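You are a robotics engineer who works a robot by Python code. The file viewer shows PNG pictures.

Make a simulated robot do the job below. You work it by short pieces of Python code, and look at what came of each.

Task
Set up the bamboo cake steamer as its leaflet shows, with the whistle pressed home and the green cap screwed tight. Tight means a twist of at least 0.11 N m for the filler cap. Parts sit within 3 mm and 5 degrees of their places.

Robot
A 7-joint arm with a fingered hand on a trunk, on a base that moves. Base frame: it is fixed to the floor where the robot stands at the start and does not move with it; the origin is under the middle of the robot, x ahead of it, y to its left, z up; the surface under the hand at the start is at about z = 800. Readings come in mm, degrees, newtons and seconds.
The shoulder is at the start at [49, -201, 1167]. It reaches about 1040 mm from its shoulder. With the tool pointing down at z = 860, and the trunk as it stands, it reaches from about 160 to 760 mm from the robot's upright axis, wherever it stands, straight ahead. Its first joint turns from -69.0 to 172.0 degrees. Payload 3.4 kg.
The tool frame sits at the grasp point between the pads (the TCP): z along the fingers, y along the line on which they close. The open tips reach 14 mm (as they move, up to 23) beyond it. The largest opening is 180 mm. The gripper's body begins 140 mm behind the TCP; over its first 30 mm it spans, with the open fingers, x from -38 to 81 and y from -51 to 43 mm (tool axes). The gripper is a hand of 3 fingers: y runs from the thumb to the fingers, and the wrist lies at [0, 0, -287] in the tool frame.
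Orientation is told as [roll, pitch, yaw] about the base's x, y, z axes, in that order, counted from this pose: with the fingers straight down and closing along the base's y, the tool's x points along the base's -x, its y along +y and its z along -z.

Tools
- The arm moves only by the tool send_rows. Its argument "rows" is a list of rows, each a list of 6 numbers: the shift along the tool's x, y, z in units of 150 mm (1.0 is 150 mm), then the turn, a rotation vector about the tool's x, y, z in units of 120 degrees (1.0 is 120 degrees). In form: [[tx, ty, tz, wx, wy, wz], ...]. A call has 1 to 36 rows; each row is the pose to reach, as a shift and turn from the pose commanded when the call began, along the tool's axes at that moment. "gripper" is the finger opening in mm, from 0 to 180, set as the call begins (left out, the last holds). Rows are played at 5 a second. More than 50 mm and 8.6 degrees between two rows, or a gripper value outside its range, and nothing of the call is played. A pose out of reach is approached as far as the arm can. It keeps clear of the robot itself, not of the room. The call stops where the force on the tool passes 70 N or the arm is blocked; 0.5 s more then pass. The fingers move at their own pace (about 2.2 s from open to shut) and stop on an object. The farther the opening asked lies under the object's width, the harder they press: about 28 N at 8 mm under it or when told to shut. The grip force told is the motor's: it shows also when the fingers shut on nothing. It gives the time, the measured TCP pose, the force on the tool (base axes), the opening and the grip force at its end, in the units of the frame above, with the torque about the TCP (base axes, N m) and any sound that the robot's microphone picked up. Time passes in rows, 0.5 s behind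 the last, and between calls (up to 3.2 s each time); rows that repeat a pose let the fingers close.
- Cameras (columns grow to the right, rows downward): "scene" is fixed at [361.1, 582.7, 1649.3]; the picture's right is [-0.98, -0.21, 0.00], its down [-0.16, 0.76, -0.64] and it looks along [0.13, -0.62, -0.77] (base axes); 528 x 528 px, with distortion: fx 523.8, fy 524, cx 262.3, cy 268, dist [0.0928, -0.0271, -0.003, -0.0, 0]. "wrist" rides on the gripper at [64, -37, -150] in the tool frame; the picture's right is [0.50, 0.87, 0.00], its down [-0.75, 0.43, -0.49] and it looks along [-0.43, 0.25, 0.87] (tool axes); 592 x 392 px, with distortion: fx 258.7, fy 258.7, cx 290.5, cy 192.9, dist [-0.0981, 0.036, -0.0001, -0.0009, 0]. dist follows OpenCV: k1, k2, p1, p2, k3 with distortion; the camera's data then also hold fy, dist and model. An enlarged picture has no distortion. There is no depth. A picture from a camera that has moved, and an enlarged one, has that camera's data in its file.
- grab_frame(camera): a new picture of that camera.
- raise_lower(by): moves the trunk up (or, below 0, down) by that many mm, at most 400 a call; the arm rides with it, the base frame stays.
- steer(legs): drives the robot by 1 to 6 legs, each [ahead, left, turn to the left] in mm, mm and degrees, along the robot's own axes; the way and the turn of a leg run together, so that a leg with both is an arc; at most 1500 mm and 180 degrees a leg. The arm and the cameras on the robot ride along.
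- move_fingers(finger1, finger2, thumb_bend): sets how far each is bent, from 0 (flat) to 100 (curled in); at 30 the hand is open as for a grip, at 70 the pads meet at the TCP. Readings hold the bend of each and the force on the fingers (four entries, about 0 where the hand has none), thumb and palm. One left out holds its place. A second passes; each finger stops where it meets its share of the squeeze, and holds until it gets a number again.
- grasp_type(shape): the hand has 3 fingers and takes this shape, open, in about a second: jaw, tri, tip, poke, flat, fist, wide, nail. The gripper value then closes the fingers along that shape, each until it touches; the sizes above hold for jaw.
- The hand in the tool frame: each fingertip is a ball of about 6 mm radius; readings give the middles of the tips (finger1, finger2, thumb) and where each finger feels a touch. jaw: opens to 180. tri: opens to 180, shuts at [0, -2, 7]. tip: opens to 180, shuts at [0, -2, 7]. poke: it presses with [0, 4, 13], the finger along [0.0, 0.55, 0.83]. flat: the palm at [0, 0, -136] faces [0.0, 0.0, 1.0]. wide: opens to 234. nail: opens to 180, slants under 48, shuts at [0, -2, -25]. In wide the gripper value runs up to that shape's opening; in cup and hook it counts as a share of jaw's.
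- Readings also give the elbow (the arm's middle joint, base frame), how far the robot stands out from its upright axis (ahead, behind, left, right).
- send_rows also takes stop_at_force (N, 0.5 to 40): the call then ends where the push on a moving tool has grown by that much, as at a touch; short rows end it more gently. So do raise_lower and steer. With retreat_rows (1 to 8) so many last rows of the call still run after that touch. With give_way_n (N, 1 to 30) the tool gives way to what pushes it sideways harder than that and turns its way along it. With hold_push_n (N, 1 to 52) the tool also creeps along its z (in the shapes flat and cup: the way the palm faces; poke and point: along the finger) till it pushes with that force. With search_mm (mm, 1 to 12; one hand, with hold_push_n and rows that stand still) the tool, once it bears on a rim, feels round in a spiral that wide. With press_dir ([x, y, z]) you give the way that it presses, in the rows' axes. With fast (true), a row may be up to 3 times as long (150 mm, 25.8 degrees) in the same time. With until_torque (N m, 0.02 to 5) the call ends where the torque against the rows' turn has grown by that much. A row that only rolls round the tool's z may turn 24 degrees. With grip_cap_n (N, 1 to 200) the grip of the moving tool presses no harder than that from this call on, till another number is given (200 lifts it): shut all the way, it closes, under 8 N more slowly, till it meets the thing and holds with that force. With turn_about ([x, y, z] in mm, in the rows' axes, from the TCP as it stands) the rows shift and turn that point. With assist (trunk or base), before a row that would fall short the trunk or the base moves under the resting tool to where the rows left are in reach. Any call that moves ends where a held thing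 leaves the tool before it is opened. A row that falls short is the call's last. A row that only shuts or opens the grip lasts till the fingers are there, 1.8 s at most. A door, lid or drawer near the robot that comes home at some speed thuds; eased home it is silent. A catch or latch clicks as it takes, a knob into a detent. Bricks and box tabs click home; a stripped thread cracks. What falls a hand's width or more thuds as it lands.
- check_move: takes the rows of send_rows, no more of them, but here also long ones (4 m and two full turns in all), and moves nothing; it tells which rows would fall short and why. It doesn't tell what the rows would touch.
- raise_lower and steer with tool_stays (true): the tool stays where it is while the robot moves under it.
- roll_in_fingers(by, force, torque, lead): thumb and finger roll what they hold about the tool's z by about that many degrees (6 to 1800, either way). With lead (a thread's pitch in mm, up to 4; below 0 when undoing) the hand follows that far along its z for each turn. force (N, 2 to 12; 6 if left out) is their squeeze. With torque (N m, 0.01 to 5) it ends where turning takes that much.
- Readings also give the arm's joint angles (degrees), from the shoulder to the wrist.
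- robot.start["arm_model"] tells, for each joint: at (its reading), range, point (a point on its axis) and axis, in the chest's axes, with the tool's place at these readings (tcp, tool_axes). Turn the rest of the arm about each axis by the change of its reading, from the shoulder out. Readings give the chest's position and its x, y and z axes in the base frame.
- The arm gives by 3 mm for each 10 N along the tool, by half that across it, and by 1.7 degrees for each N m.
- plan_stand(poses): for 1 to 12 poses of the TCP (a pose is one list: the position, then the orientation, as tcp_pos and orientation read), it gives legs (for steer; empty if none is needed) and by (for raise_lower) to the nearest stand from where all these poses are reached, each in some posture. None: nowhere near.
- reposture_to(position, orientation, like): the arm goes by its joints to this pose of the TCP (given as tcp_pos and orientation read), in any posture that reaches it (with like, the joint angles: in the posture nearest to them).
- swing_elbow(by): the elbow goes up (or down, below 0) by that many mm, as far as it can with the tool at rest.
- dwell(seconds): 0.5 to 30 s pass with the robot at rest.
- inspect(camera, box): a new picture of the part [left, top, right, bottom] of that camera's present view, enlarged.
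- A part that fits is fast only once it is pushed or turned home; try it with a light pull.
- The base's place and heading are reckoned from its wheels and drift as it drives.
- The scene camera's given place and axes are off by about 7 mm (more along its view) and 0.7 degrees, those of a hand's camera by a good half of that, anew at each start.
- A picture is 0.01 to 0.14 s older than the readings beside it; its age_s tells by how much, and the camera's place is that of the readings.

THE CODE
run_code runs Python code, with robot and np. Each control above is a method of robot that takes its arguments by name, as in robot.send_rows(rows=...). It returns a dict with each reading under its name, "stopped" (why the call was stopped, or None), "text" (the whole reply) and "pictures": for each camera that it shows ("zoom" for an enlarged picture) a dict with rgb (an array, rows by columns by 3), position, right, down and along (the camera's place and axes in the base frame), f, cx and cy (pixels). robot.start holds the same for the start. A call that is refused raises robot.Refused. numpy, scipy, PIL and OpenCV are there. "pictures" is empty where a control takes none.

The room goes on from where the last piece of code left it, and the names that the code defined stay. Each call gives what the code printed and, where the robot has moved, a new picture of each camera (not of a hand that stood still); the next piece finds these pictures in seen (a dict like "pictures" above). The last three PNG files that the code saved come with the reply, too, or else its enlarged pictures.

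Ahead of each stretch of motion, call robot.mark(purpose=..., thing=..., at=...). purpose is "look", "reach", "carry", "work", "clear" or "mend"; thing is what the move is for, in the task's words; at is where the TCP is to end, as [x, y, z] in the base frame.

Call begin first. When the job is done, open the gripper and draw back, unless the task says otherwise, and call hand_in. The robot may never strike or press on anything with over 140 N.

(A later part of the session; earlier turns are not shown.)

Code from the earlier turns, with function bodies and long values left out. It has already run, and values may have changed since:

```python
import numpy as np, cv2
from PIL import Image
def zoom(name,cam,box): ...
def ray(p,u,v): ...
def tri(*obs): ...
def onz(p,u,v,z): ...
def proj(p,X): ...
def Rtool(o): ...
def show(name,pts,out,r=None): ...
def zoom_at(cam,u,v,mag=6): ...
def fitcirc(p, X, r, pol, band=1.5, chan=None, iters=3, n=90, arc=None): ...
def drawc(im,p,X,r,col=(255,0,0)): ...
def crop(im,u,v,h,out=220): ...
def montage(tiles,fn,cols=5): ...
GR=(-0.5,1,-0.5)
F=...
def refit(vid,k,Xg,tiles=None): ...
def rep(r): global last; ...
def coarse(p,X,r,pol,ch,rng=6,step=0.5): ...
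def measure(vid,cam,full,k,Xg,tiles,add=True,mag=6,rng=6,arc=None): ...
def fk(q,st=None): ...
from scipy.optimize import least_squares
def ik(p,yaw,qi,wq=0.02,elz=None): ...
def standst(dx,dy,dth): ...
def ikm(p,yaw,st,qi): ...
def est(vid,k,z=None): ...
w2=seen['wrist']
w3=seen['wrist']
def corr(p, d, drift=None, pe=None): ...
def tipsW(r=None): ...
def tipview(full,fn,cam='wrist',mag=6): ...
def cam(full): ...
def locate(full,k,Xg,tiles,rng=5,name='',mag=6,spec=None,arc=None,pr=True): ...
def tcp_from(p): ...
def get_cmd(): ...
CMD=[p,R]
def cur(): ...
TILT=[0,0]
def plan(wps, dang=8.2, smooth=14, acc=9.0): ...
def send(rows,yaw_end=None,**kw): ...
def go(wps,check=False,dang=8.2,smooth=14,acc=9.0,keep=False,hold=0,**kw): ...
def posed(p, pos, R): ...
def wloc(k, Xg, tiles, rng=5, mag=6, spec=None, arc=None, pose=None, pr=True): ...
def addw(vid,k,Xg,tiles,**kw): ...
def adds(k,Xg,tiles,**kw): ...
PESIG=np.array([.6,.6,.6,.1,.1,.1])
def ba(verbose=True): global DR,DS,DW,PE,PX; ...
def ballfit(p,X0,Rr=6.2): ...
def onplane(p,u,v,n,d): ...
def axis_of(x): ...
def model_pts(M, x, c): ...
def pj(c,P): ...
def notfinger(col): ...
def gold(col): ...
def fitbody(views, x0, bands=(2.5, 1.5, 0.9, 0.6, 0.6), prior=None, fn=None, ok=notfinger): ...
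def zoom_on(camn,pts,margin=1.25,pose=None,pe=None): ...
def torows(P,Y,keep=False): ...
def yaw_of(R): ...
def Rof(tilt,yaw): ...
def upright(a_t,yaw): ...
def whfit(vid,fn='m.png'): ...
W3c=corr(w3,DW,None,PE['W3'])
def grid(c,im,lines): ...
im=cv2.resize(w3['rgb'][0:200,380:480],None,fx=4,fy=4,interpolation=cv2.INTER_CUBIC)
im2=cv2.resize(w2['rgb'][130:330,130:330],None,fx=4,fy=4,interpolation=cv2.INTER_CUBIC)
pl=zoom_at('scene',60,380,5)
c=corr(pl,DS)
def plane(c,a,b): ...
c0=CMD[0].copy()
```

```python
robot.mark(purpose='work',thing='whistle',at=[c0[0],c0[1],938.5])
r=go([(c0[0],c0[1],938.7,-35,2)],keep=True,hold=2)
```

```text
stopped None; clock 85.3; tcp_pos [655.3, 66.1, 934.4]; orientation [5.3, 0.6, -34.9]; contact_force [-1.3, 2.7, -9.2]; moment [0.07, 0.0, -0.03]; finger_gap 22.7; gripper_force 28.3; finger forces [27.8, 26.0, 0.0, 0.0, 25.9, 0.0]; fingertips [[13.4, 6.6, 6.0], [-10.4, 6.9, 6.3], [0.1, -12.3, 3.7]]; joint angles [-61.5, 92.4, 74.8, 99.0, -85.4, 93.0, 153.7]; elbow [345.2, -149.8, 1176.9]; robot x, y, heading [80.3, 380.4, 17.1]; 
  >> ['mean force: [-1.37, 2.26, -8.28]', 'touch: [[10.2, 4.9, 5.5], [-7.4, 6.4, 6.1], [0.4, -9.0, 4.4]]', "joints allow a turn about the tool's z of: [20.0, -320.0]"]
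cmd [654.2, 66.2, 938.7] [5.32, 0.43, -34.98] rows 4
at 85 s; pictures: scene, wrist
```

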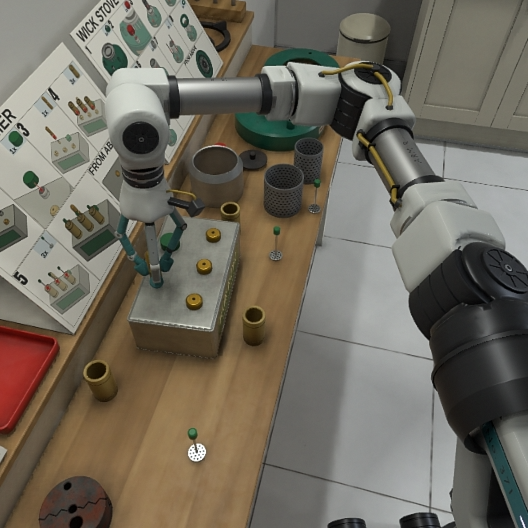

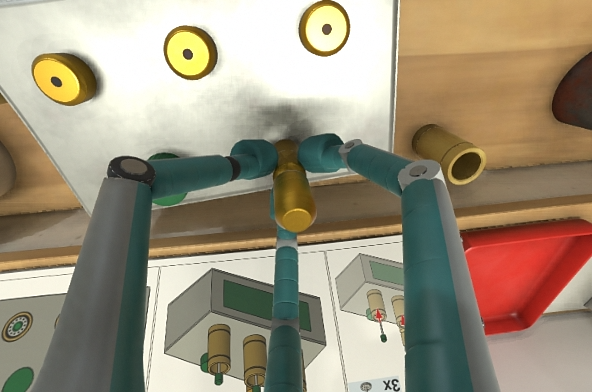

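```python
robot.mark(purpose='clear',thing='whistle',at=[c0[0],c0[1],1015])
r=go([(c0[0],c0[1],937.5,-35,2)],keep=True,hold=1,gripper=54)
T=PX['T3'].copy();TILT[:]=[0,0]
robot.mark(purpose='reach',thing='bamboo tube',at=[T[0],T[1],908])
r=go([(c0[0],c0[1]+1,1005,-35,14),(c0[0]+3,c0[1]+15,1025,-30,20),(T[0]-8,T[1]-25,1005,22,30),(T[0]-1,T[1],965,29,20),(T[0]-1,T[1],930,29,14),(T[0]-1,T[1],908,29,8)],smooth=8)
```

```text
stopped None; clock 86.8; tcp_pos [656.4, 64.8, 937.7]; orientation [5.3, 0.5, -34.9]; contact_force [-0.2, 0.9, 0.3]; moment [-0.01, 0.01, -0.03]; finger_gap 54.0; gripper_force 0.0; finger forces [0.0, 0.0, 0.0, 0.0, 0.0, 0.0]; fingertips [[29.1, 15.4, 6.8], [-29.1, 16.7, 7.1], [-0.5, -32.8, 6.5]]; joint angles [-61.4, 92.6, 74.8, 98.9, -85.4, 93.1, 153.7]; elbow [345.9, -149.2, 1174.2]; robot x, y, heading [80.3, 380.3, 17.1]; 
  >> ["joints allow a turn about the tool's z of: [20.0, -320.0]"]
cmd [654.2, 66.2, 937.5] [5.32, 0.43, -34.98] rows 2
stopped None; clock 91.4; tcp_pos [699.0, 244.1, 906.6]; orientation [0.1, -0.1, 28.9]; contact_force [0.0, 0.3, 0.5]; moment [0.0, 0.03, -0.02]; finger_gap 54.0; gripper_force 0.0; finger forces [0.0, 0.0, 0.0, 0.0, 0.0, 0.0]; fingertips [[29.1, 15.4, 6.8], [-29.1, 16.7, 7.1], [-0.5, -32.8, 6.5]]; joint angles [-50.7, 125.0, 46.5, 93.1, -71.8, 75.0, 106.7]; elbow [478.6, -20.9, 1281.6]; robot x, y, heading [80.3, 380.4, 17.1]; 
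  >> ["joints allow a turn about the tool's z of: [70.0, -280.0]"]
cmd [699.4, 244.2, 908.0] [0.0, 0.0, 29.0] rows 21
at 91 s; pictures: scene, wrist
```

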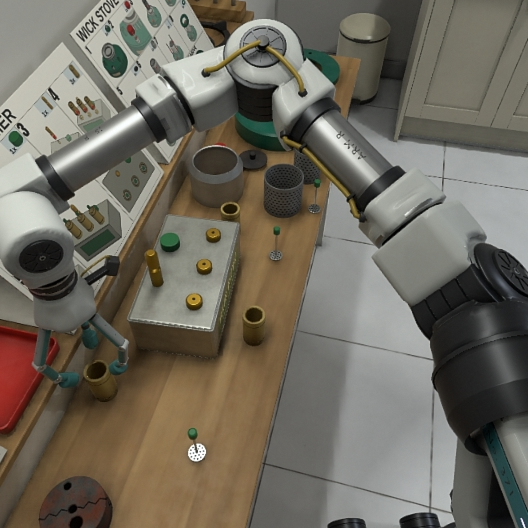

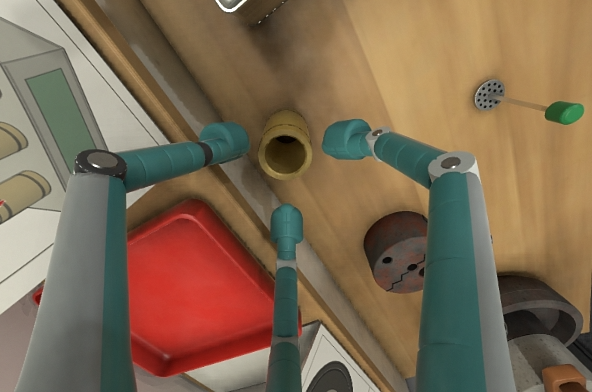

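```python
MT=[('ring',74.7,19.2,'full',36),('ring',74.7,16.6,'full',30),('side',5,66,20.1,14),('ring',0.3,20,'near',20),('ring',62.2,20.1,'near',16)]
def tan(col): return (col[:,0]>col[:,2]*1.25+2)
b=np.array([*PX['T3'][:2],800.4]);pts=[b+[dx,dy,dz] for dx in(-20,20) for dy in (-20,20) for dz in (0,75)]
vw=zoom_on('wrist',pts,1.1,pose=CMD);vs=zoom_on('scene',pts,1.1)
x,sd=fitbody([(vw,MT)],[*b,0,0],fn='m.png',ok=tan,prior=lambda x:np.r_[(x[2]-800.4)/0.3,x[3:]/0.1]);print(x.round(2).tolist(),sd.round(2).tolist(),CMD[0])
xs,sd=fitbody([(vs,MT)],[*b,0,0],fn='m2.png',ok=tan,prior=lambda x:np.r_[(x[:2]-b[:2])/0.1,x[3:]/0.1]);print(xs.round(2).tolist(),PX['T3'])
Wc=corr(posed(seen['wrist'],*CMD),DW);S=cam(seen['scene'])
print('ledge edge',[onz(Wc,*uv,z).round(1).tolist() for z in (895,905) for uv in ((188,150),(250,222))])
```

```text
[700.38, 242.28, 806.16, 0.08, 0.27] [0.06, 0.06, 0.2, 0.06, 0.06] [699.4 244.2 908. ]
[700.33, 244.28, 800.23, 0.97, -0.03] [700.4 244.2 874.6]
ledge edge [[750.3, 200.3, 895.0], [748.6, 270.0, 895.0], [744.8, 199.4, 905.0], [743.2, 264.8, 905.0]]
at 91 s; pictures: m.png, m2.png
```

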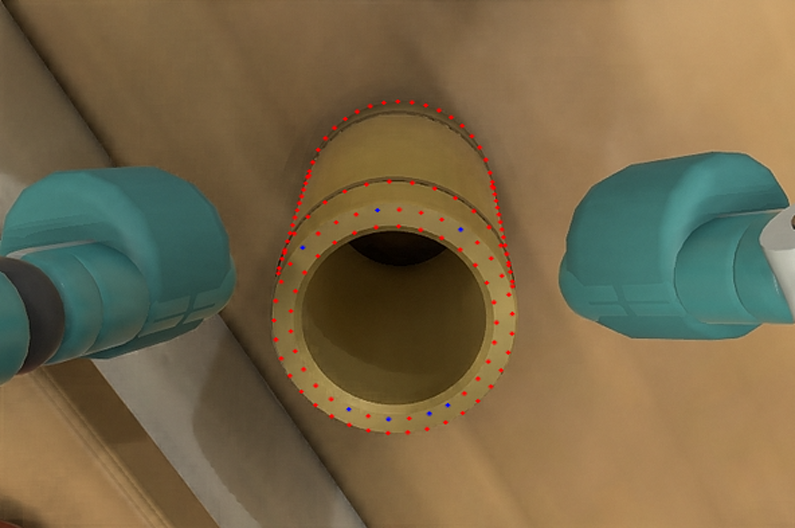

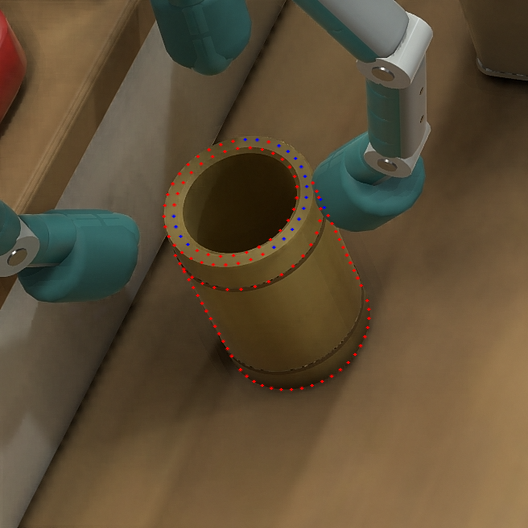

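```python
tiles=[];X,rr,o=wloc('T3',PX['T3'],tiles,mag=4,rng=3)
p=corr(posed(o['p'],*CMD),DW)
g=np.linspace(-26,26,521);XX,YY=np.meshgrid(g,g);P=np.stack([X[0]+XX,X[1]-YY,X[2]+0*XX],-1);uv=pj(p,P)[0]
im=cv2.remap(p['rgb'],uv[...,0].astype(np.float32),uv[...,1].astype(np.float32),cv2.INTER_CUBIC)
for r_ in (15,16,17,18,19,20,21):
    for a in (45,135,225,315): cv2.circle(im,(int(260+r_*10*np.cos(np.radians(a))),int(260+r_*10*np.sin(np.radians(a)))),1,(255,0,0),-1)
Image.fromarray(cv2.resize(im,None,fx=1.5,fy=1.5,interpolation=cv2.INTER_CUBIC)).save('m.png')
```

```text
wloc T3 [701.32, 243.9, 874.6] r 15.38 sg 0.06 minus cmd [1.96, -0.35, -33.4]
at 91 s; pictures: m.png
```

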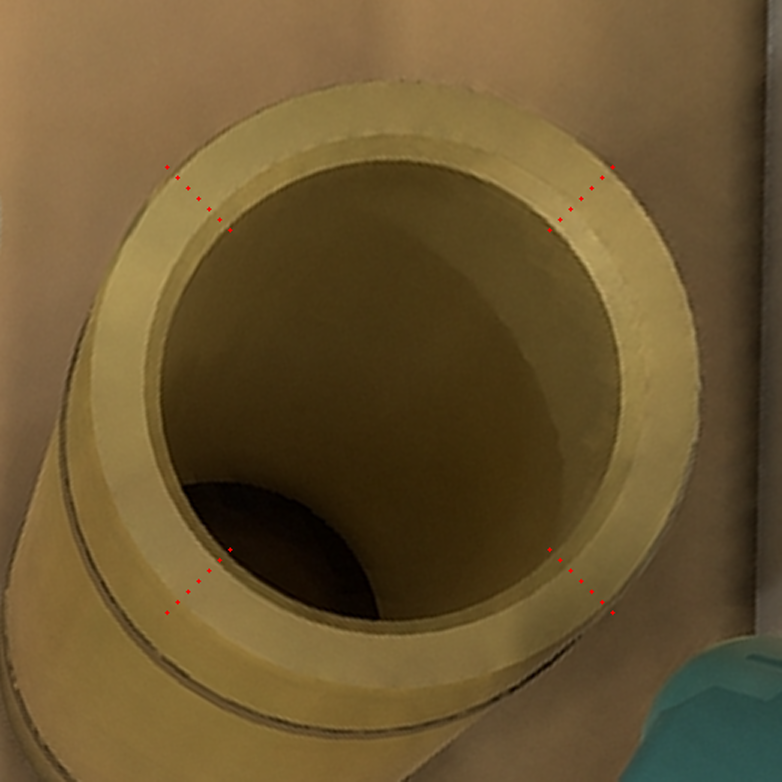

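```python
MT=[('ring',75.5,20.15,'full',36),('ring',74.2,15.3,'full',30),('side',5,70,20.15,14),('ring',0.3,20.1,'near',20),('ring',62.2,20.2,'near',16)]
robot.mark(purpose='reach',thing='bamboo tube',at=[701.1,244,859])
r=go([(701.1,244,895,29,6),(701.1,244,859,29,7)],smooth=3)
r=send([[0]*6]*2,gripper=30,grip_cap_n=8)
b=np.array([*PX['T3'][:2],800.4]);pts=[b+[dx,dy,dz] for dx in(-20,20) for dy in (-20,20) for dz in (0,75)]
vw=zoom_on('wrist',pts,1.1,pose=CMD);vs=zoom_on('scene',pts,1.1)
x,sd=fitbody([(vw,MT)],[701.1,244,800.4,0,0],fn='m.png',ok=tan);print(x.round(2).tolist(),sd.round(2).tolist(),CMD[0])
xs,sd=fitbody([(vs,MT)],[*b,0,0],fn='m2.png',ok=tan,prior=lambda x:np.r_[(x[2]-800.4)/0.3]);print(xs.round(2).tolist(),sd.round(2).tolist())
```

```text
stopped None; clock 93.5; tcp_pos [700.6, 245.3, 859.6]; orientation [0.1, -0.1, 28.9]; contact_force [0.1, -0.1, 0.1]; moment [0.0, 0.03, 0.0]; finger_gap 54.0; gripper_force 0.0; finger forces [0.0, 0.1, 0.1, 0.0, 0.0, 0.1]; fingertips [[29.1, 15.4, 6.8], [-29.1, 16.7, 7.1], [-0.5, -32.8, 6.5]]; joint angles [-52.6, 127.0, 41.0, 93.0, -71.5, 67.6, 106.5]; elbow [486.4, -11.6, 1276.3]; robot x, y, heading [80.3, 380.4, 17.1]; 
  >> ["joints allow a turn about the tool's z of: [80.0, -280.0]"]
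cmd [701.1, 244.0, 859.0] [0.0, 0.0, 29.0] rows 8
stopped None; clock 94.8; tcp_pos [700.5, 245.4, 859.2]; orientation [0.1, -0.1, 28.9]; contact_force [-0.5, 0.6, -0.7]; moment [-0.01, 0.04, 0.03]; finger_gap 37.8; gripper_force 8.2; finger forces [6.8, 7.0, 0.0, 0.0, 7.0, 0.1]; fingertips [[21.6, 11.6, 7.0], [-19.3, 12.1, 7.6], [0.1, -24.0, 6.9]]; joint angles [-52.7, 127.0, 41.0, 93.0, -71.5, 67.5, 106.5]; elbow [486.4, -11.6, 1276.3]; robot x, y, heading [80.3, 380.4, 17.1]; 
  >> ['mean force: [-0.33, 0.03, 0.18]', 'touch: [[17.8, 9.9, 7.0], [-15.3, 11.4, 6.5], [0.1, -20.6, 7.6]]', "joints allow a turn about the tool's z of: [80.0, -280.0]"]
cmd [701.1, 244.0, 859.0] [0.0, 0.0, 29.0] rows 2
[702.99, 246.1, 800.3, -1.44, -1.5] [0.07, 0.09, 0.14, 0.06, 0.07] [701.1 244.  859. ]
[699.75, 245.21, 800.22, -0.04, -0.46] [0.19, 0.17, 0.41, 0.06, 0.05]
at 95 s; pictures: scene, wrist, m.png, m2.png
```

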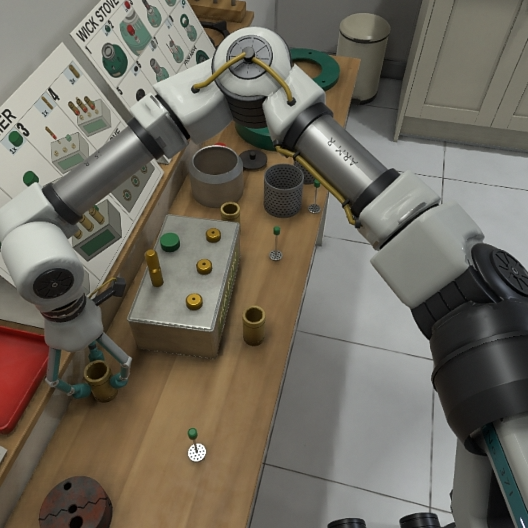

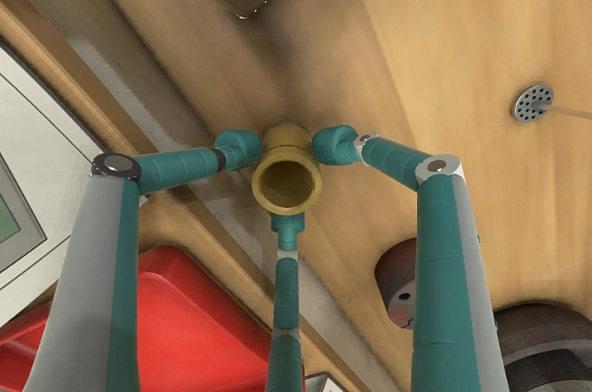

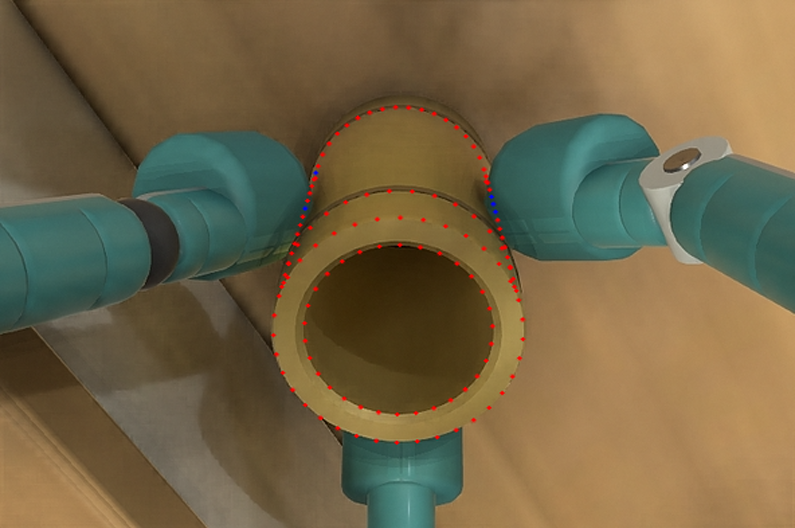

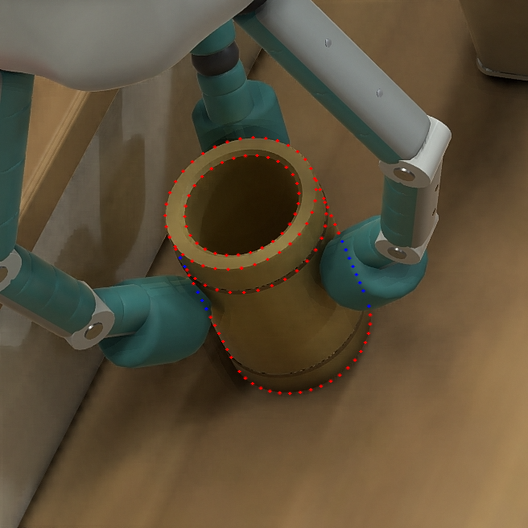

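```python
MT=[('ring',75.5,20.15,'full',36),('ring',74.2,15.3,'full',30),('side',5,70,20.15,14),('ring',0.3,20.1,'near',16),('ring',62.2,20.2,'near',16),('ring',10.7,20.2,'near',16)]
x,sd=fitbody([(vw,MT)],[701.1,244.3,800.4,0,0],ok=tan,bands=(1.0,0.8,0.6));print(x.round(2).tolist())
N=PX['C'].copy();c0=CMD[0].copy()
robot.mark(purpose='carry',thing='bamboo tube',at=[N[0],N[1],984])
r=go([(c0[0]-1,c0[1],910,29,11),(c0[0]-12,c0[1]-4,960,29,20),(c0[0]-45,c0[1]-45,1010,29,28),(N[0]+6,N[1]+8,1010,29,28),(N[0],N[1],1000,29,12),(N[0],N[1],984,29,7)],smooth=8)
```

```text
[701.34, 243.91, 801.23, -0.36, -0.1]
stopped None; clock 99.1; tcp_pos [577.5, 96.0, 984.3]; orientation [0.1, -0.1, 28.9]; contact_force [0.0, 0.0, 0.0]; moment [-0.02, -0.05, 0.01]; finger_gap 37.8; gripper_force 7.7; finger forces [6.7, 7.2, 0.1, 0.1, 6.8, 0.0]; fingertips [[20.8, 13.1, 7.4], [-19.8, 12.4, 6.5], [-0.2, -22.8, 7.1]]; joint angles [-16.0, 92.9, 37.0, 112.0, -81.8, 103.1, 102.6]; elbow [336.1, -148.0, 1189.5]; robot x, y, heading [80.3, 380.4, 17.1]; 
  >> ['touch: [[17.9, 9.8, 7.2], [-17.7, 11.1, 7.2], [0.1, -19.4, 7.0]]', "joints allow a turn about the tool's z of: [70.0, -270.0]"]
cmd [576.7, 97.5, 984.0] [0.0, 0.0, 29.0] rows 19
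at 99 s; pictures: scene, wrist
```

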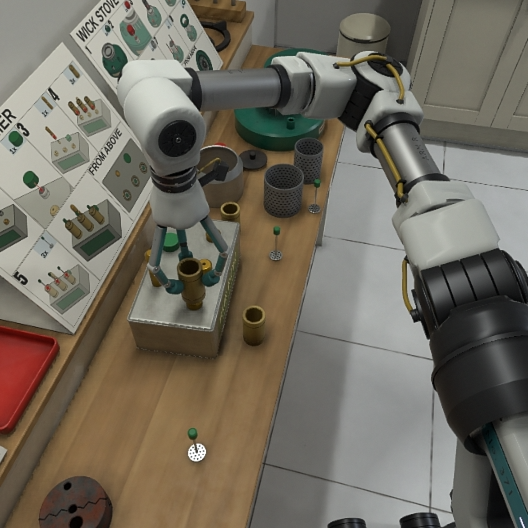

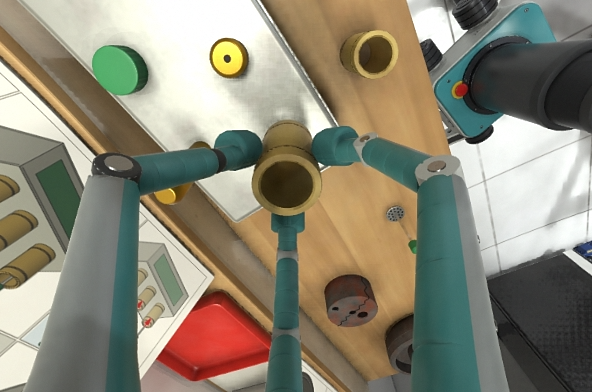

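```python
F['capF']=(17.8,-1,GR,1.2)
def register(ks,tiles=None,pts=None):
    tiles=[] if tiles is None else tiles;L=[];pts=pts or {}
    for k in ks:
        Xg=pts.get(k,PX.get(k));X,rr,o=locate(seen['wrist'],k,Xg,tiles,rng=3,mag=4 if k=='capF' else 6,pr=False);L.append((o,Xg))
    def f(pe):
        R_=[pe/PESIG]
        for o,X in L:
            c=corr(o['p'],DW,None,pe);uv,z=pj(c,np.array(X));R_.append((uv-[o['u'],o['v']])*z/c['f']/(0.3 if o['k']=='capF' else 0.15))
        return np.concatenate(R_)
    r=least_squares(f,np.zeros(6),loss='soft_l1');print('reg',r.x.round(2).tolist(),'res',r.fun[6:].round(1).tolist());return r.x
def tubefit(b,pe,fn='m.png',bands=(2.0,1.2,0.8,0.6)):
    pts=[b+[dx,dy,dz] for dx in(-20,20) for dy in (-20,20) for dz in (-20,75)]
    vw=zoom_on('wrist',pts,1.05,pe=pe);vs=zoom_on('scene',pts,1.05)
    x,sd=fitbody([(vw,MT),(vs,MT)],[*b,0,0],fn=fn,ok=tan,bands=bands);print('tube',x.round(2).tolist(),sd.round(2).tolist());return x
pe=register(['B','T2','capF'])
x=tubefit(CMD[0]+[0.2,0,-58.6],pe);print('offset',(N-x[:3]).round(2))
```

```text
reg [-0.17, -0.59, -0.61, -0.04, 0.01, -0.09] res [0.1, -0.3, -0.2, 0.2, 0.3, -0.3]
tube [575.88, 96.93, 926.1, -0.01, -0.11] [0.05, 0.06, 0.03, 0.05, 0.05]
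offset [  0.8   0.6 -11.1]
at 99 s; pictures: m.png
```

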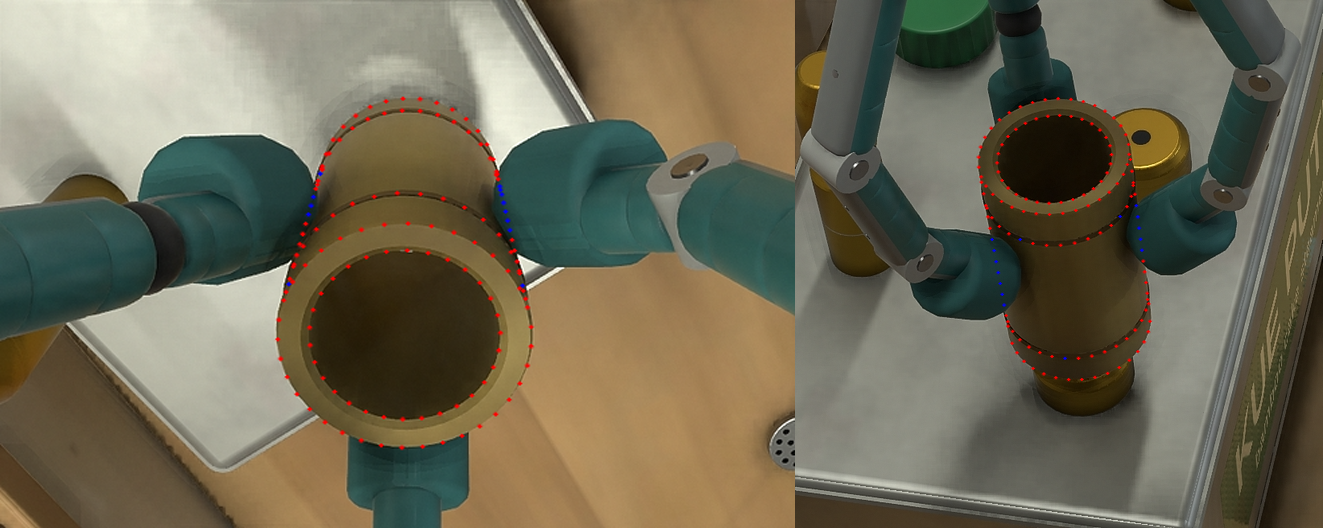

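```python
def seat(N,x,yaw,extra=2.5,f=4):
    d=N-x[:3];t=CMD[0]+[d[0],d[1],0];zh=CMD[0][2]-(x[2]-900.5);print('home z',zh)
    robot.mark(purpose='carry',thing='bamboo tube',at=[t[0],t[1],zh])
    return go([(t[0],t[1],t[2]-4,yaw,3),(t[0],t[1],zh-extra,yaw,4)],smooth=2,keep=True,stop_at_force=f)
r=seat(N,x,29)
pe=register(['B','T2','capF']);x=tubefit(np.array([N[0],N[1],900.6]),pe)
```

```text
home z 958.3996420018258
stopped None; clock 101.0; tcp_pos [576.9, 97.1, 958.0]; orientation [0.1, -0.1, 28.9]; contact_force [-0.5, 0.3, 2.7]; moment [0.0, 0.01, -0.02]; finger_gap 37.4; gripper_force 8.0; finger forces [7.0, 7.2, 0.0, 0.0, 7.0, 0.0]; fingertips [[20.8, 13.1, 7.4], [-19.8, 12.4, 6.5], [-0.2, -22.8, 7.1]]; joint angles [-17.2, 91.5, 35.1, 113.1, -84.1, 100.7, 102.6]; elbow [332.5, -153.4, 1182.3]; robot x, y, heading [80.3, 380.4, 17.1]; 
  >> ['touch: [[18.2, 9.7, 7.7], [-17.4, 11.1, 7.1], [-0.1, -19.9, 6.6]]', "joints allow a turn about the tool's z of: [70.0, -270.0]"]
cmd [577.5, 97.9, 955.6] [0.0, -0.0, 28.99] rows 8
reg [-1.15, -0.39, -0.14, -0.03, 0.05, -0.04] res [0.2, -0.3, -0.1, 0.1, -0.1, -0.1]
tube [575.86, 97.34, 900.43, 0.1, 0.16] [0.05, 0.04, 0.04, 0.04, 0.04]
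at 101 s; pictures: scene, wrist, m.png
```

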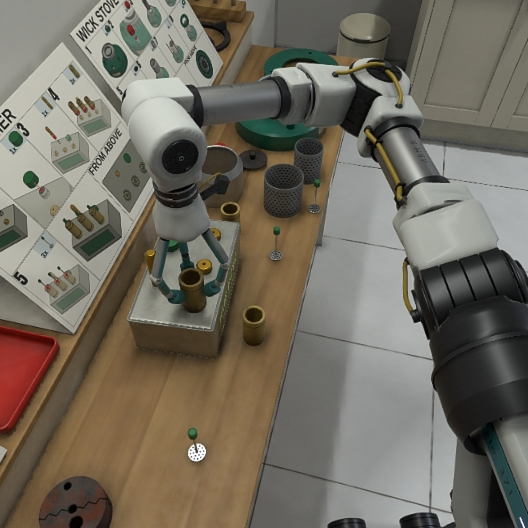

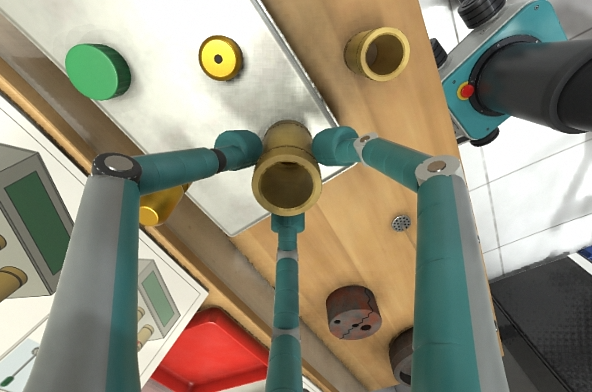

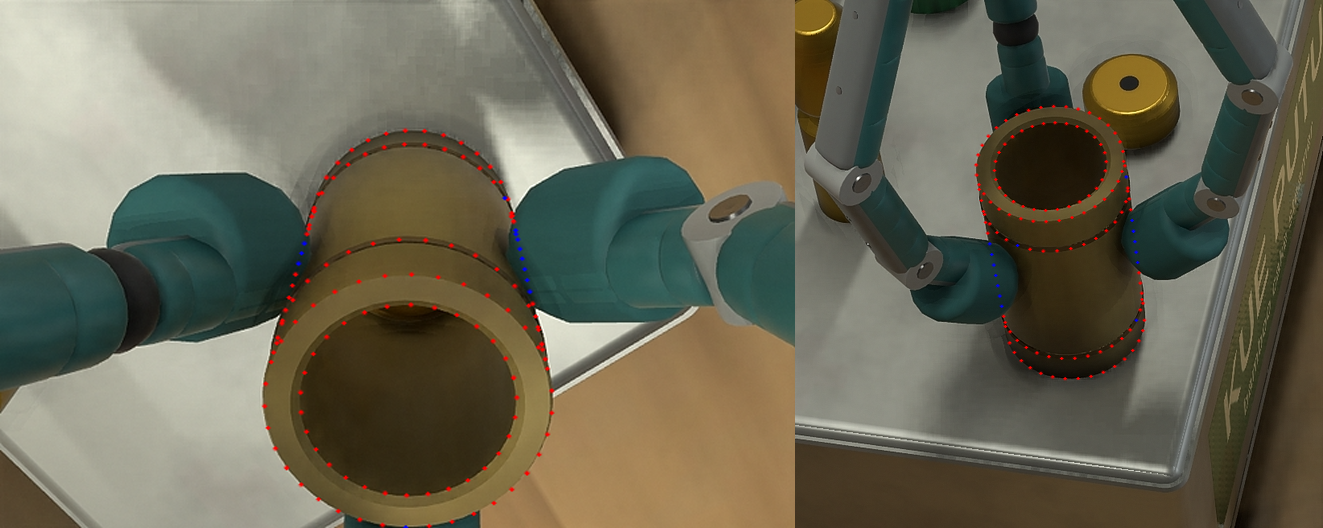

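```python
def release(gap,thing,zup):
    c0=CMD[0].copy();robot.mark(purpose='clear',thing=thing,at=[c0[0],c0[1],zup])
    return go([(c0[0],c0[1],c0[2]+1.5,yaw_of(CMD[1]),2)],keep=True,hold=1,gripper=gap)
r=release(58,'bamboo tube',1005)
c0=CMD[0].copy();T=PX['T2'].copy()
robot.mark(purpose='reach',thing='bamboo tube',at=[T[0],T[1],905])
r=go([(c0[0],c0[1],995,29,9),(c0[0]-10,c0[1]-1,1018,29,16),(T[0]+22,T[1]+4,1005,29,26),(T[0],T[1],965,29,24),(T[0],T[1],928,29,16),(T[0],T[1],905,29,8)],smooth=8)
tiles=[];X,rr,o=wloc('T2',PX['T2'],tiles,mag=4,rng=4);montage(tiles,'m.png',1)
```

```text
stopped None; clock 102.0; tcp_pos [576.5, 97.0, 957.1]; orientation [0.1, -0.1, 28.9]; contact_force [-0.2, -0.1, 0.6]; moment [0.01, 0.0, 0.01]; finger_gap 55.1; gripper_force 0.0; finger forces [0.0, 0.1, 0.0, 0.0, 0.0, 0.0]; fingertips [[28.7, 16.9, 6.6], [-29.0, 16.9, 6.8], [-0.5, -33.6, 7.3]]; joint angles [-17.2, 91.4, 35.1, 113.1, -84.2, 100.7, 102.6]; elbow [330.2, -154.0, 1182.3]; robot x, y, heading [80.3, 380.4, 17.1]; 
  >> ["joints allow a turn about the tool's z of: [70.0, -270.0]"]
cmd [577.5, 97.9, 957.1] [0.0, -0.0, 28.99] rows 2
stopped None; clock 106.1; tcp_pos [474.0, 80.0, 904.7]; orientation [0.1, -0.1, 28.9]; contact_force [0.7, -0.1, 0.3]; moment [0.0, -0.01, -0.03]; finger_gap 58.0; gripper_force 0.0; finger forces [0.0, 0.0, 0.1, 0.1, 0.1, 0.0]; fingertips [[29.9, 18.6, 6.9], [-29.6, 18.2, 7.1], [0.1, -35.5, 6.2]]; joint angles [-42.2, 72.5, 61.4, 130.5, -91.4, 106.8, 104.1]; elbow [245.0, -172.2, 1093.5]; robot x, y, heading [80.3, 380.4, 17.1]; 
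  >> ["joints allow a turn about the tool's z of: [70.0, -270.0]"]
cmd [473.6, 80.5, 905.0] [0.0, 0.0, 29.0] rows 17
wloc T2 [474.8, 81.55, 874.59] r 15.37 sg 0.03 minus cmd [1.19, 1.0, -30.41]
at 106 s; pictures: scene, wrist, m.png
```

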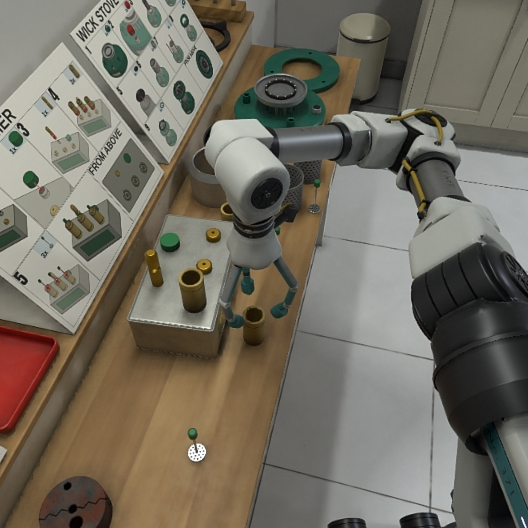

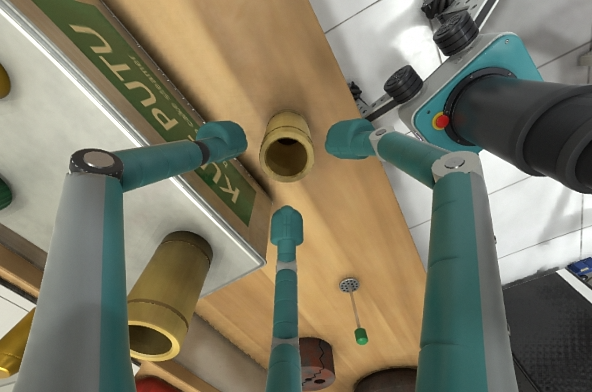

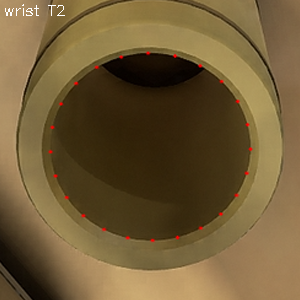

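```python
def picktube(X,yaw):
    robot.mark(purpose='reach',thing='bamboo tube',at=[X[0],X[1],859])
    r=go([(X[0],X[1],894,yaw,6),(X[0],X[1],859,yaw,7)],smooth=3)
    assert isinstance(r,dict) and r['stopped'] is None
    r=send([[0]*6]*2,gripper=30,grip_cap_n=8)
    assert 35<r['finger_gap']<42 and r['gripper_force']>5
    return r
r=picktube(X,29)
N=PX['B'].copy();c0=CMD[0].copy()
robot.mark(purpose='carry',thing='bamboo tube',at=[N[0],N[1],984])
r=go([(c0[0],c0[1],905,29,14),(c0[0]+5,c0[1]-18,970,29,24),(515,28,1012,29,26),(N[0]-8,N[1],1012,29,24),(N[0],N[1],1000,29,11),(N[0],N[1],984,29,7)],smooth=8)
```

```text
stopped None; clock 108.2; tcp_pos [472.9, 80.9, 860.0]; orientation [0.1, -0.1, 28.9]; contact_force [0.6, 0.4, -0.6]; moment [-0.01, -0.02, -0.01]; finger_gap 58.0; gripper_force 0.1; finger forces [0.0, 0.0, 0.0, 0.0, 0.0, 0.0]; fingertips [[29.9, 18.6, 6.9], [-29.6, 18.2, 7.1], [0.1, -35.5, 6.2]]; joint angles [-44.1, 70.6, 55.7, 130.7, -97.0, 101.3, 102.8]; elbow [233.6, -170.9, 1082.9]; robot x, y, heading [80.3, 380.4, 17.1]; 
  >> ["joints allow a turn about the tool's z of: [70.0, -270.0]"]
cmd [474.8, 81.5, 859.0] [0.0, 0.0, 29.0] rows 8
stopped None; clock 109.1; tcp_pos [472.8, 80.9, 859.7]; orientation [0.1, -0.1, 28.9]; contact_force [0.3, 1.1, 0.1]; moment [0.0, 0.0, -0.01]; finger_gap 37.4; gripper_force 8.3; finger forces [6.2, 6.5, 0.0, 0.0, 6.5, 0.0]; fingertips [[21.1, 11.6, 6.9], [-20.7, 11.5, 7.3], [-0.1, -23.2, 6.8]]; joint angles [-44.1, 70.6, 55.7, 130.8, -97.0, 101.3, 102.8]; elbow [233.6, -170.9, 1082.9]; robot x, y, heading [80.3, 380.4, 17.1]; 
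  >> ['mean force: [-0.13, -0.08, 0.08]', 'touch: [[17.9, 10.6, 7.1], [-17.0, 9.8, 6.7], [-0.6, -19.2, 6.7]]', "joints allow a turn about the tool's z of: [70.0, -270.0]"]
cmd [474.8, 81.5, 859.0] [0.0, 0.0, 29.0] rows 2
stopped None; clock 112.8; tcp_pos [582.9, 19.1, 983.0]; orientation [0.1, -0.1, 28.9]; contact_force [-0.3, -0.1, -0.7]; moment [0.02, -0.01, 0.03]; finger_gap 37.4; gripper_force 8.2; finger forces [6.2, 6.4, 0.1, 0.1, 6.7, 0.1]; fingertips [[21.1, 11.6, 6.9], [-20.7, 11.5, 7.3], [-0.1, -23.2, 6.8]]; joint angles [-51.5, 84.6, 77.0, 106.0, -87.7, 109.6, 89.5]; elbow [302.0, -164.2, 1154.7]; robot x, y, heading [80.3, 380.4, 17.1]; 
  >> ['touch: [[17.5, 9.1, 7.2], [-16.8, 9.6, 6.8], [-0.8, -19.1, 6.7]]', "joints allow a turn about the tool's z of: [80.0, -260.0]"]
cmd [582.0, 17.6, 984.0] [0.0, 0.0, 29.0] rows 16
at 113 s; pictures: scene, wrist
```

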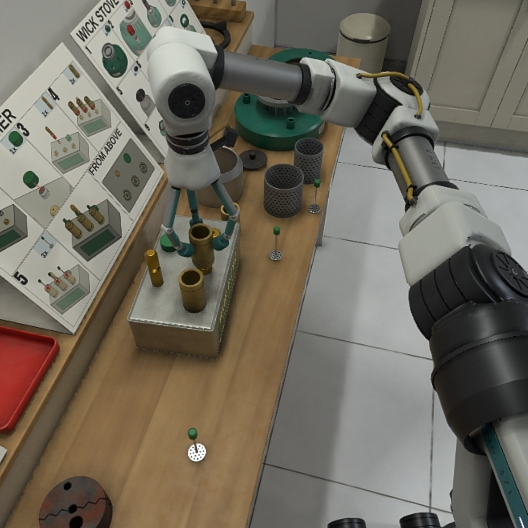

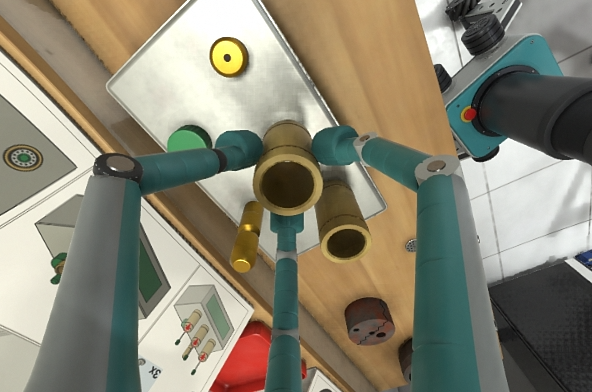

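```python
tiles=[];F['whS']=F['wh'];F['TC']=F['TB']=F['TA']=F['T1']
PX['whS'],_,_=locate(seen['scene'],'whS',np.array([*PX['stub'][:2],984.3]),tiles,rng=3)
PX['TC'],_,_=locate(seen['scene'],'TC',np.array([*PX['C'][:2],974.7]),tiles,rng=3)
pe=register(['A','whS','TC'],tiles);montage(tiles,'m2.png',5)
x=tubefit(CMD[0]+[0,0,-58.6],pe);print('offset',(N-x[:3]).round(2))
```

```text
scene whS [654.89, 67.89, 984.3] r 6.95 sg 0.17
scene TC [575.8, 97.63, 974.7] r 15.28 sg 0.07
reg [-0.51, -0.19, 0.05, -0.01, 0.07, -0.02] res [-0.0, -0.2, 0.0, -0.5, 0.1, 0.5]
tube [582.07, 17.29, 925.27, -0.61, 0.36] [0.04, 0.06, 0.03, 0.04, 0.05]
offset [ -0.    0.3 -10.3]
at 113 s; pictures: m2.png, m.png
```

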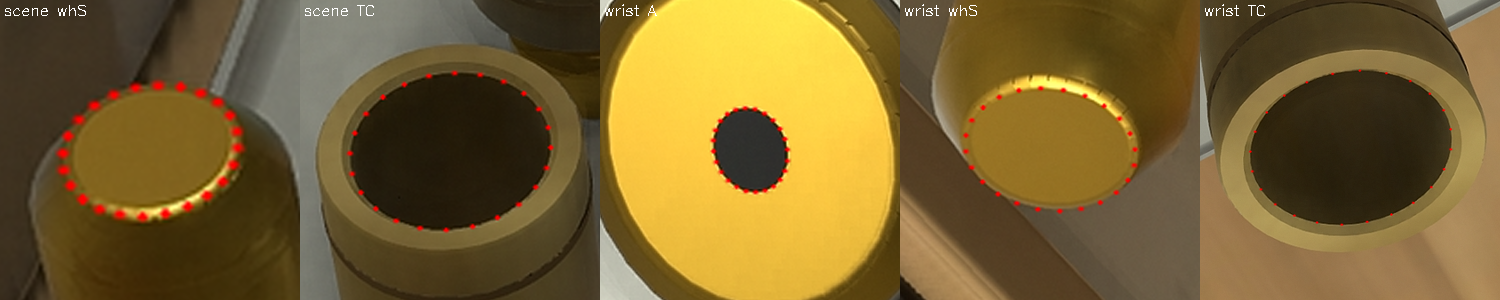

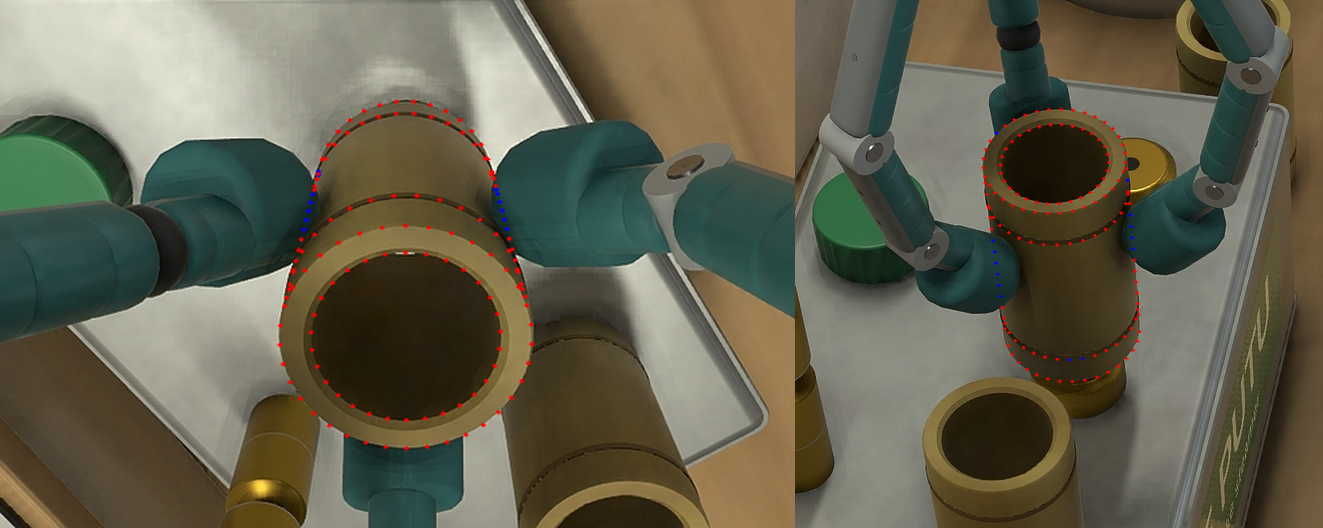

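```python
r=seat(N,x,29)
pe=register(['A','whS','TC']);x=tubefit(np.array([N[0],N[1],900.6]),pe)
```

```text
home z 959.2313968320863
stopped None; clock 114.7; tcp_pos [582.0, 17.7, 957.1]; orientation [0.1, -0.1, 28.9]; contact_force [-0.1, -0.8, 3.0]; moment [0.0, 0.01, -0.01]; finger_gap 39.0; gripper_force 8.4; finger forces [7.4, 6.7, 0.0, 0.0, 7.6, 0.0]; fingertips [[21.1, 12.7, 5.6], [-20.7, 11.5, 7.3], [0.3, -24.7, 5.2]]; joint angles [-52.5, 83.3, 74.5, 107.2, -88.9, 106.4, 89.3]; elbow [291.7, -167.3, 1150.0]; robot x, y, heading [80.3, 380.4, 17.1]; 
  >> ['touch: [[17.9, 10.0, 5.3], [-16.8, 10.2, 7.2], [0.4, -20.1, 6.4]]', "joints allow a turn about the tool's z of: [80.0, -260.0]"]
cmd [581.9, 17.9, 956.4] [0.02, 0.01, 29.01] rows 8
reg [-0.26, -0.48, -0.93, -0.1, 0.0, 0.09] res [-0.3, 0.2, 0.0, -0.0, 0.3, -0.5]
tube [581.42, 16.98, 900.33, -0.05, 0.46] [0.05, 0.04, 0.04, 0.04, 0.04]
at 115 s; pictures: scene, wrist, m.png
```

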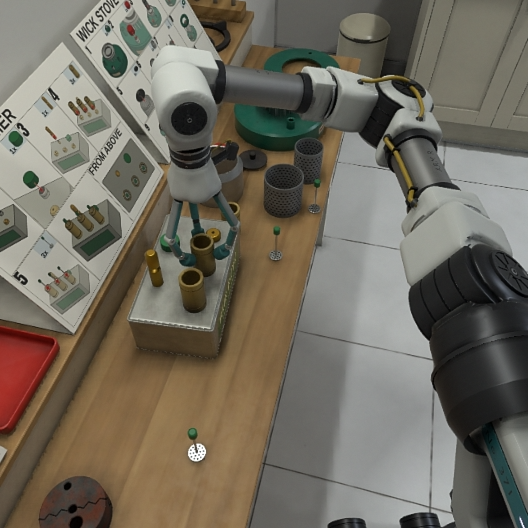

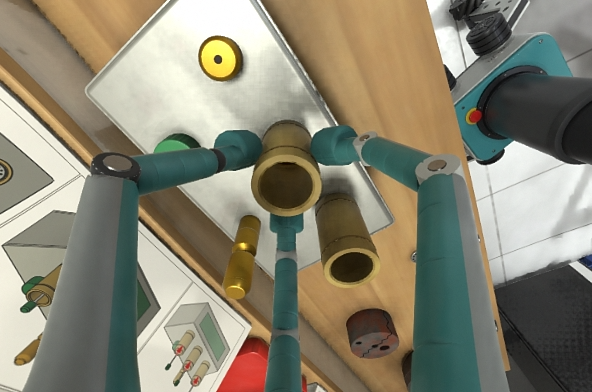

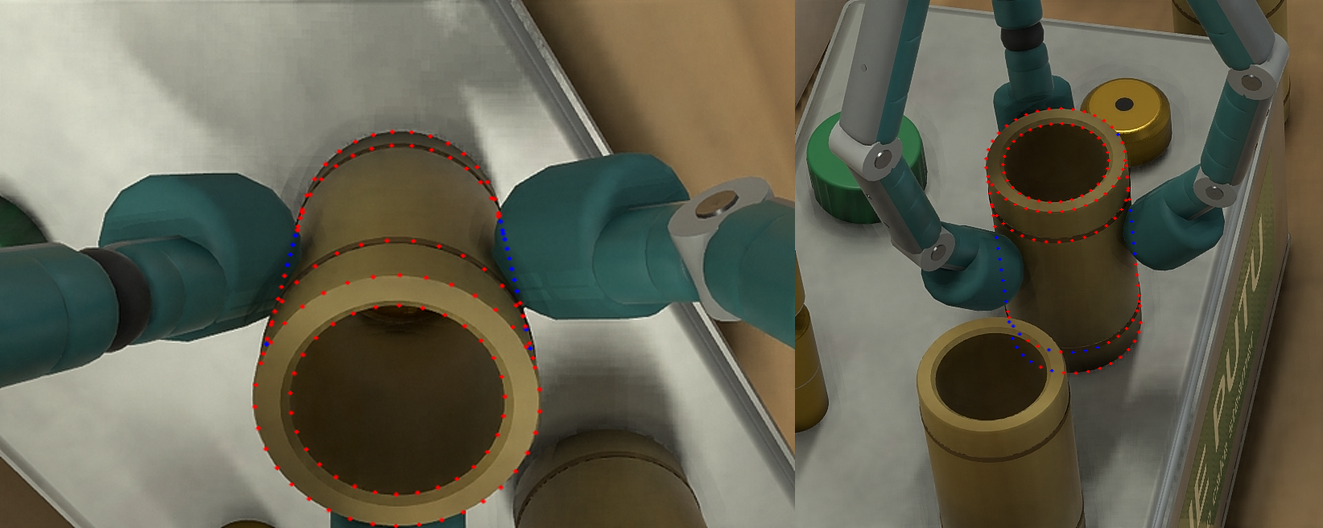

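```python
r=release(57,'bamboo tube',1005)
c0=CMD[0].copy();T=PX['T1'].copy()
robot.mark(purpose='reach',thing='bamboo tube',at=[T[0],T[1],905])
r=go([(c0[0],c0[1],995,29,9),(c0[0],c0[1]-10,1016,28,16),(T[0],-90,1005,14,28),(T[0],T[1],965,4,24),(T[0],T[1],930,4,14),(T[0],T[1],905,4,8)],smooth=8)
if isinstance(r,dict):
    tiles=[];X,rr,o=wloc('T1',PX['T1'],tiles,mag=4,rng=4);montage(tiles,'m.png',1)
```

```text
stopped None; clock 115.7; tcp_pos [582.0, 17.6, 957.5]; orientation [0.1, -0.1, 28.9]; contact_force [0.4, 0.8, -1.0]; moment [0.02, 0.04, 0.0]; finger_gap 55.0; gripper_force 0.2; finger forces [0.0, 0.0, 0.1, 0.0, 0.0, 0.0]; fingertips [[27.2, 15.9, 6.2], [-28.0, 15.7, 6.9], [-0.6, -34.0, 7.0]]; joint angles [-52.4, 83.3, 74.5, 107.1, -88.9, 106.5, 89.3]; elbow [291.7, -167.3, 1150.0]; robot x, y, heading [80.3, 380.4, 17.1]; 
  >> ["joints allow a turn about the tool's z of: [80.0, -260.0]"]
cmd [581.9, 17.9, 957.9] [0.02, 0.01, 29.01] rows 2
stopped None; clock 120.2; tcp_pos [582.7, -172.1, 905.1]; orientation [0.0, 0.0, 4.0]; contact_force [-0.1, 0.4, -0.3]; moment [0.03, 0.03, 0.0]; finger_gap 56.1; gripper_force 0.0; finger forces [0.0, 0.1, 0.0, 0.0, 0.0, 0.0]; fingertips [[30.8, 17.9, 7.4], [-30.1, 17.7, 6.8], [0.4, -35.5, 8.3]]; joint angles [-50.3, 72.4, 72.9, 86.7, -101.4, 104.9, 82.1]; elbow [233.5, -177.2, 1111.9]; robot x, y, heading [80.3, 380.4, 17.1]; 
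  >> ["joints allow a turn about the tool's z of: [90.0, -250.0]"]
cmd [583.6, -171.8, 905.0] [0.0, 0.0, 4.0] rows 20
wloc T1 [584.28, -172.19, 874.57] r 15.32 sg 0.03 minus cmd [0.68, -0.44, -30.43]
at 120 s; pictures: scene, wrist, m.png
```

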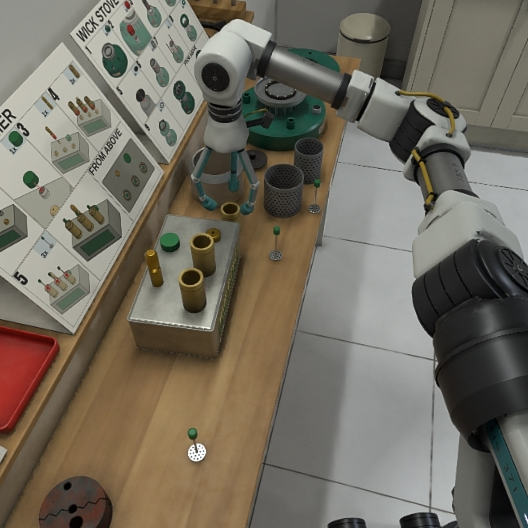

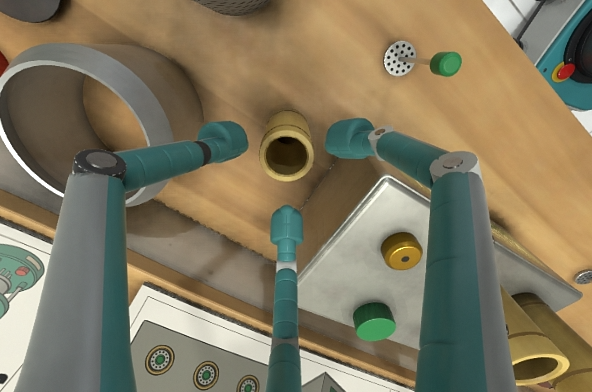

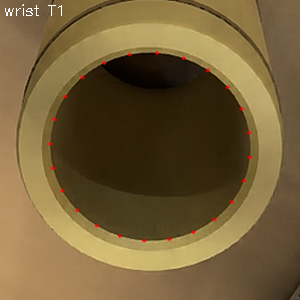

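```python
r=picktube(X,4)
N=PX['A'].copy();c0=CMD[0].copy()
robot.mark(purpose='carry',thing='bamboo tube',at=[N[0],N[1],984])
r=go([(c0[0],c0[1],905,4,14),(c0[0],c0[1],975,4,22),(c0[0],c0[1]+30,1003,4,22),(N[0],N[1]-8,1003,4,20),(N[0],N[1],995,4,9),(N[0],N[1],984,4,6)],smooth=7)
tiles=[]
PX['TB'],_,_=locate(seen['scene'],'TB',np.array([*PX['B'][:2],974.7]),tiles,rng=3)
```

```text
stopped None; clock 122.3; tcp_pos [583.5, -171.5, 859.6]; orientation [0.1, 0.0, 4.0]; contact_force [0.4, 1.3, -0.4]; moment [0.03, -0.03, -0.01]; finger_gap 56.1; gripper_force 0.0; finger forces [0.0, 0.0, 0.0, 0.1, 0.1, 0.0]; fingertips [[30.8, 17.9, 7.4], [-30.1, 17.7, 6.8], [0.4, -35.5, 8.3]]; joint angles [-51.4, 71.0, 68.7, 86.8, -101.1, 99.1, 81.9]; elbow [226.2, -175.0, 1099.6]; robot x, y, heading [80.3, 380.4, 17.1]; 
  >> ["joints allow a turn about the tool's z of: [90.0, -250.0]"]
cmd [584.3, -172.2, 859.0] [0.0, 0.0, 4.0] rows 8
stopped None; clock 123.9; tcp_pos [583.6, -171.5, 859.6]; orientation [0.0, -0.1, 4.0]; contact_force [0.9, 0.2, 1.0]; moment [0.02, -0.02, 0.01]; finger_gap 36.5; gripper_force 7.7; finger forces [5.9, 5.4, 0.2, 0.0, 6.3, 0.1]; fingertips [[21.2, 12.7, 6.7], [-22.1, 13.4, 7.2], [0.4, -22.8, 7.0]]; joint angles [-51.4, 71.0, 68.7, 86.8, -101.1, 99.1, 81.9]; elbow [226.2, -175.0, 1099.6]; robot x, y, heading [80.3, 380.4, 17.1]; 
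  >> ['mean force: [0.07, 0.12, 0.07]', 'touch: [[17.9, 10.7, 7.0], [-17.8, 9.7, 6.4], [1.2, -18.6, 7.6]]', "joints allow a turn about the tool's z of: [90.0, -250.0]"]
cmd [584.3, -172.2, 859.0] [0.0, 0.0, 4.0] rows 2
stopped None; clock 127.7; tcp_pos [587.7, -63.7, 984.0]; orientation [0.1, 0.2, 4.2]; contact_force [0.6, 0.1, -0.5]; moment [-0.04, -0.02, 0.01]; finger_gap 36.5; gripper_force 8.3; finger forces [7.6, 7.1, 0.0, 0.0, 7.2, 0.0]; fingertips [[21.8, 11.7, 7.2], [-20.5, 12.8, 6.1], [0.4, -22.8, 7.0]]; joint angles [-53.6, 80.2, 82.5, 97.5, -92.5, 113.1, 100.5]; elbow [273.0, -172.9, 1137.2]; robot x, y, heading [80.3, 380.4, 17.1]; 
  >> ['touch: [[17.8, 10.7, 7.0], [-17.0, 9.8, 5.9], [0.4, -19.0, 6.1]]', "joints allow a turn about the tool's z of: [70.0, -270.0]"]
cmd [587.4, -62.2, 984.0] [0.0, 0.0, 4.0] rows 16
scene TB [581.29, 17.27, 974.7] r 15.25 sg 0.09
at 128 s; pictures: scene, wrist, 415_zoom.png
```

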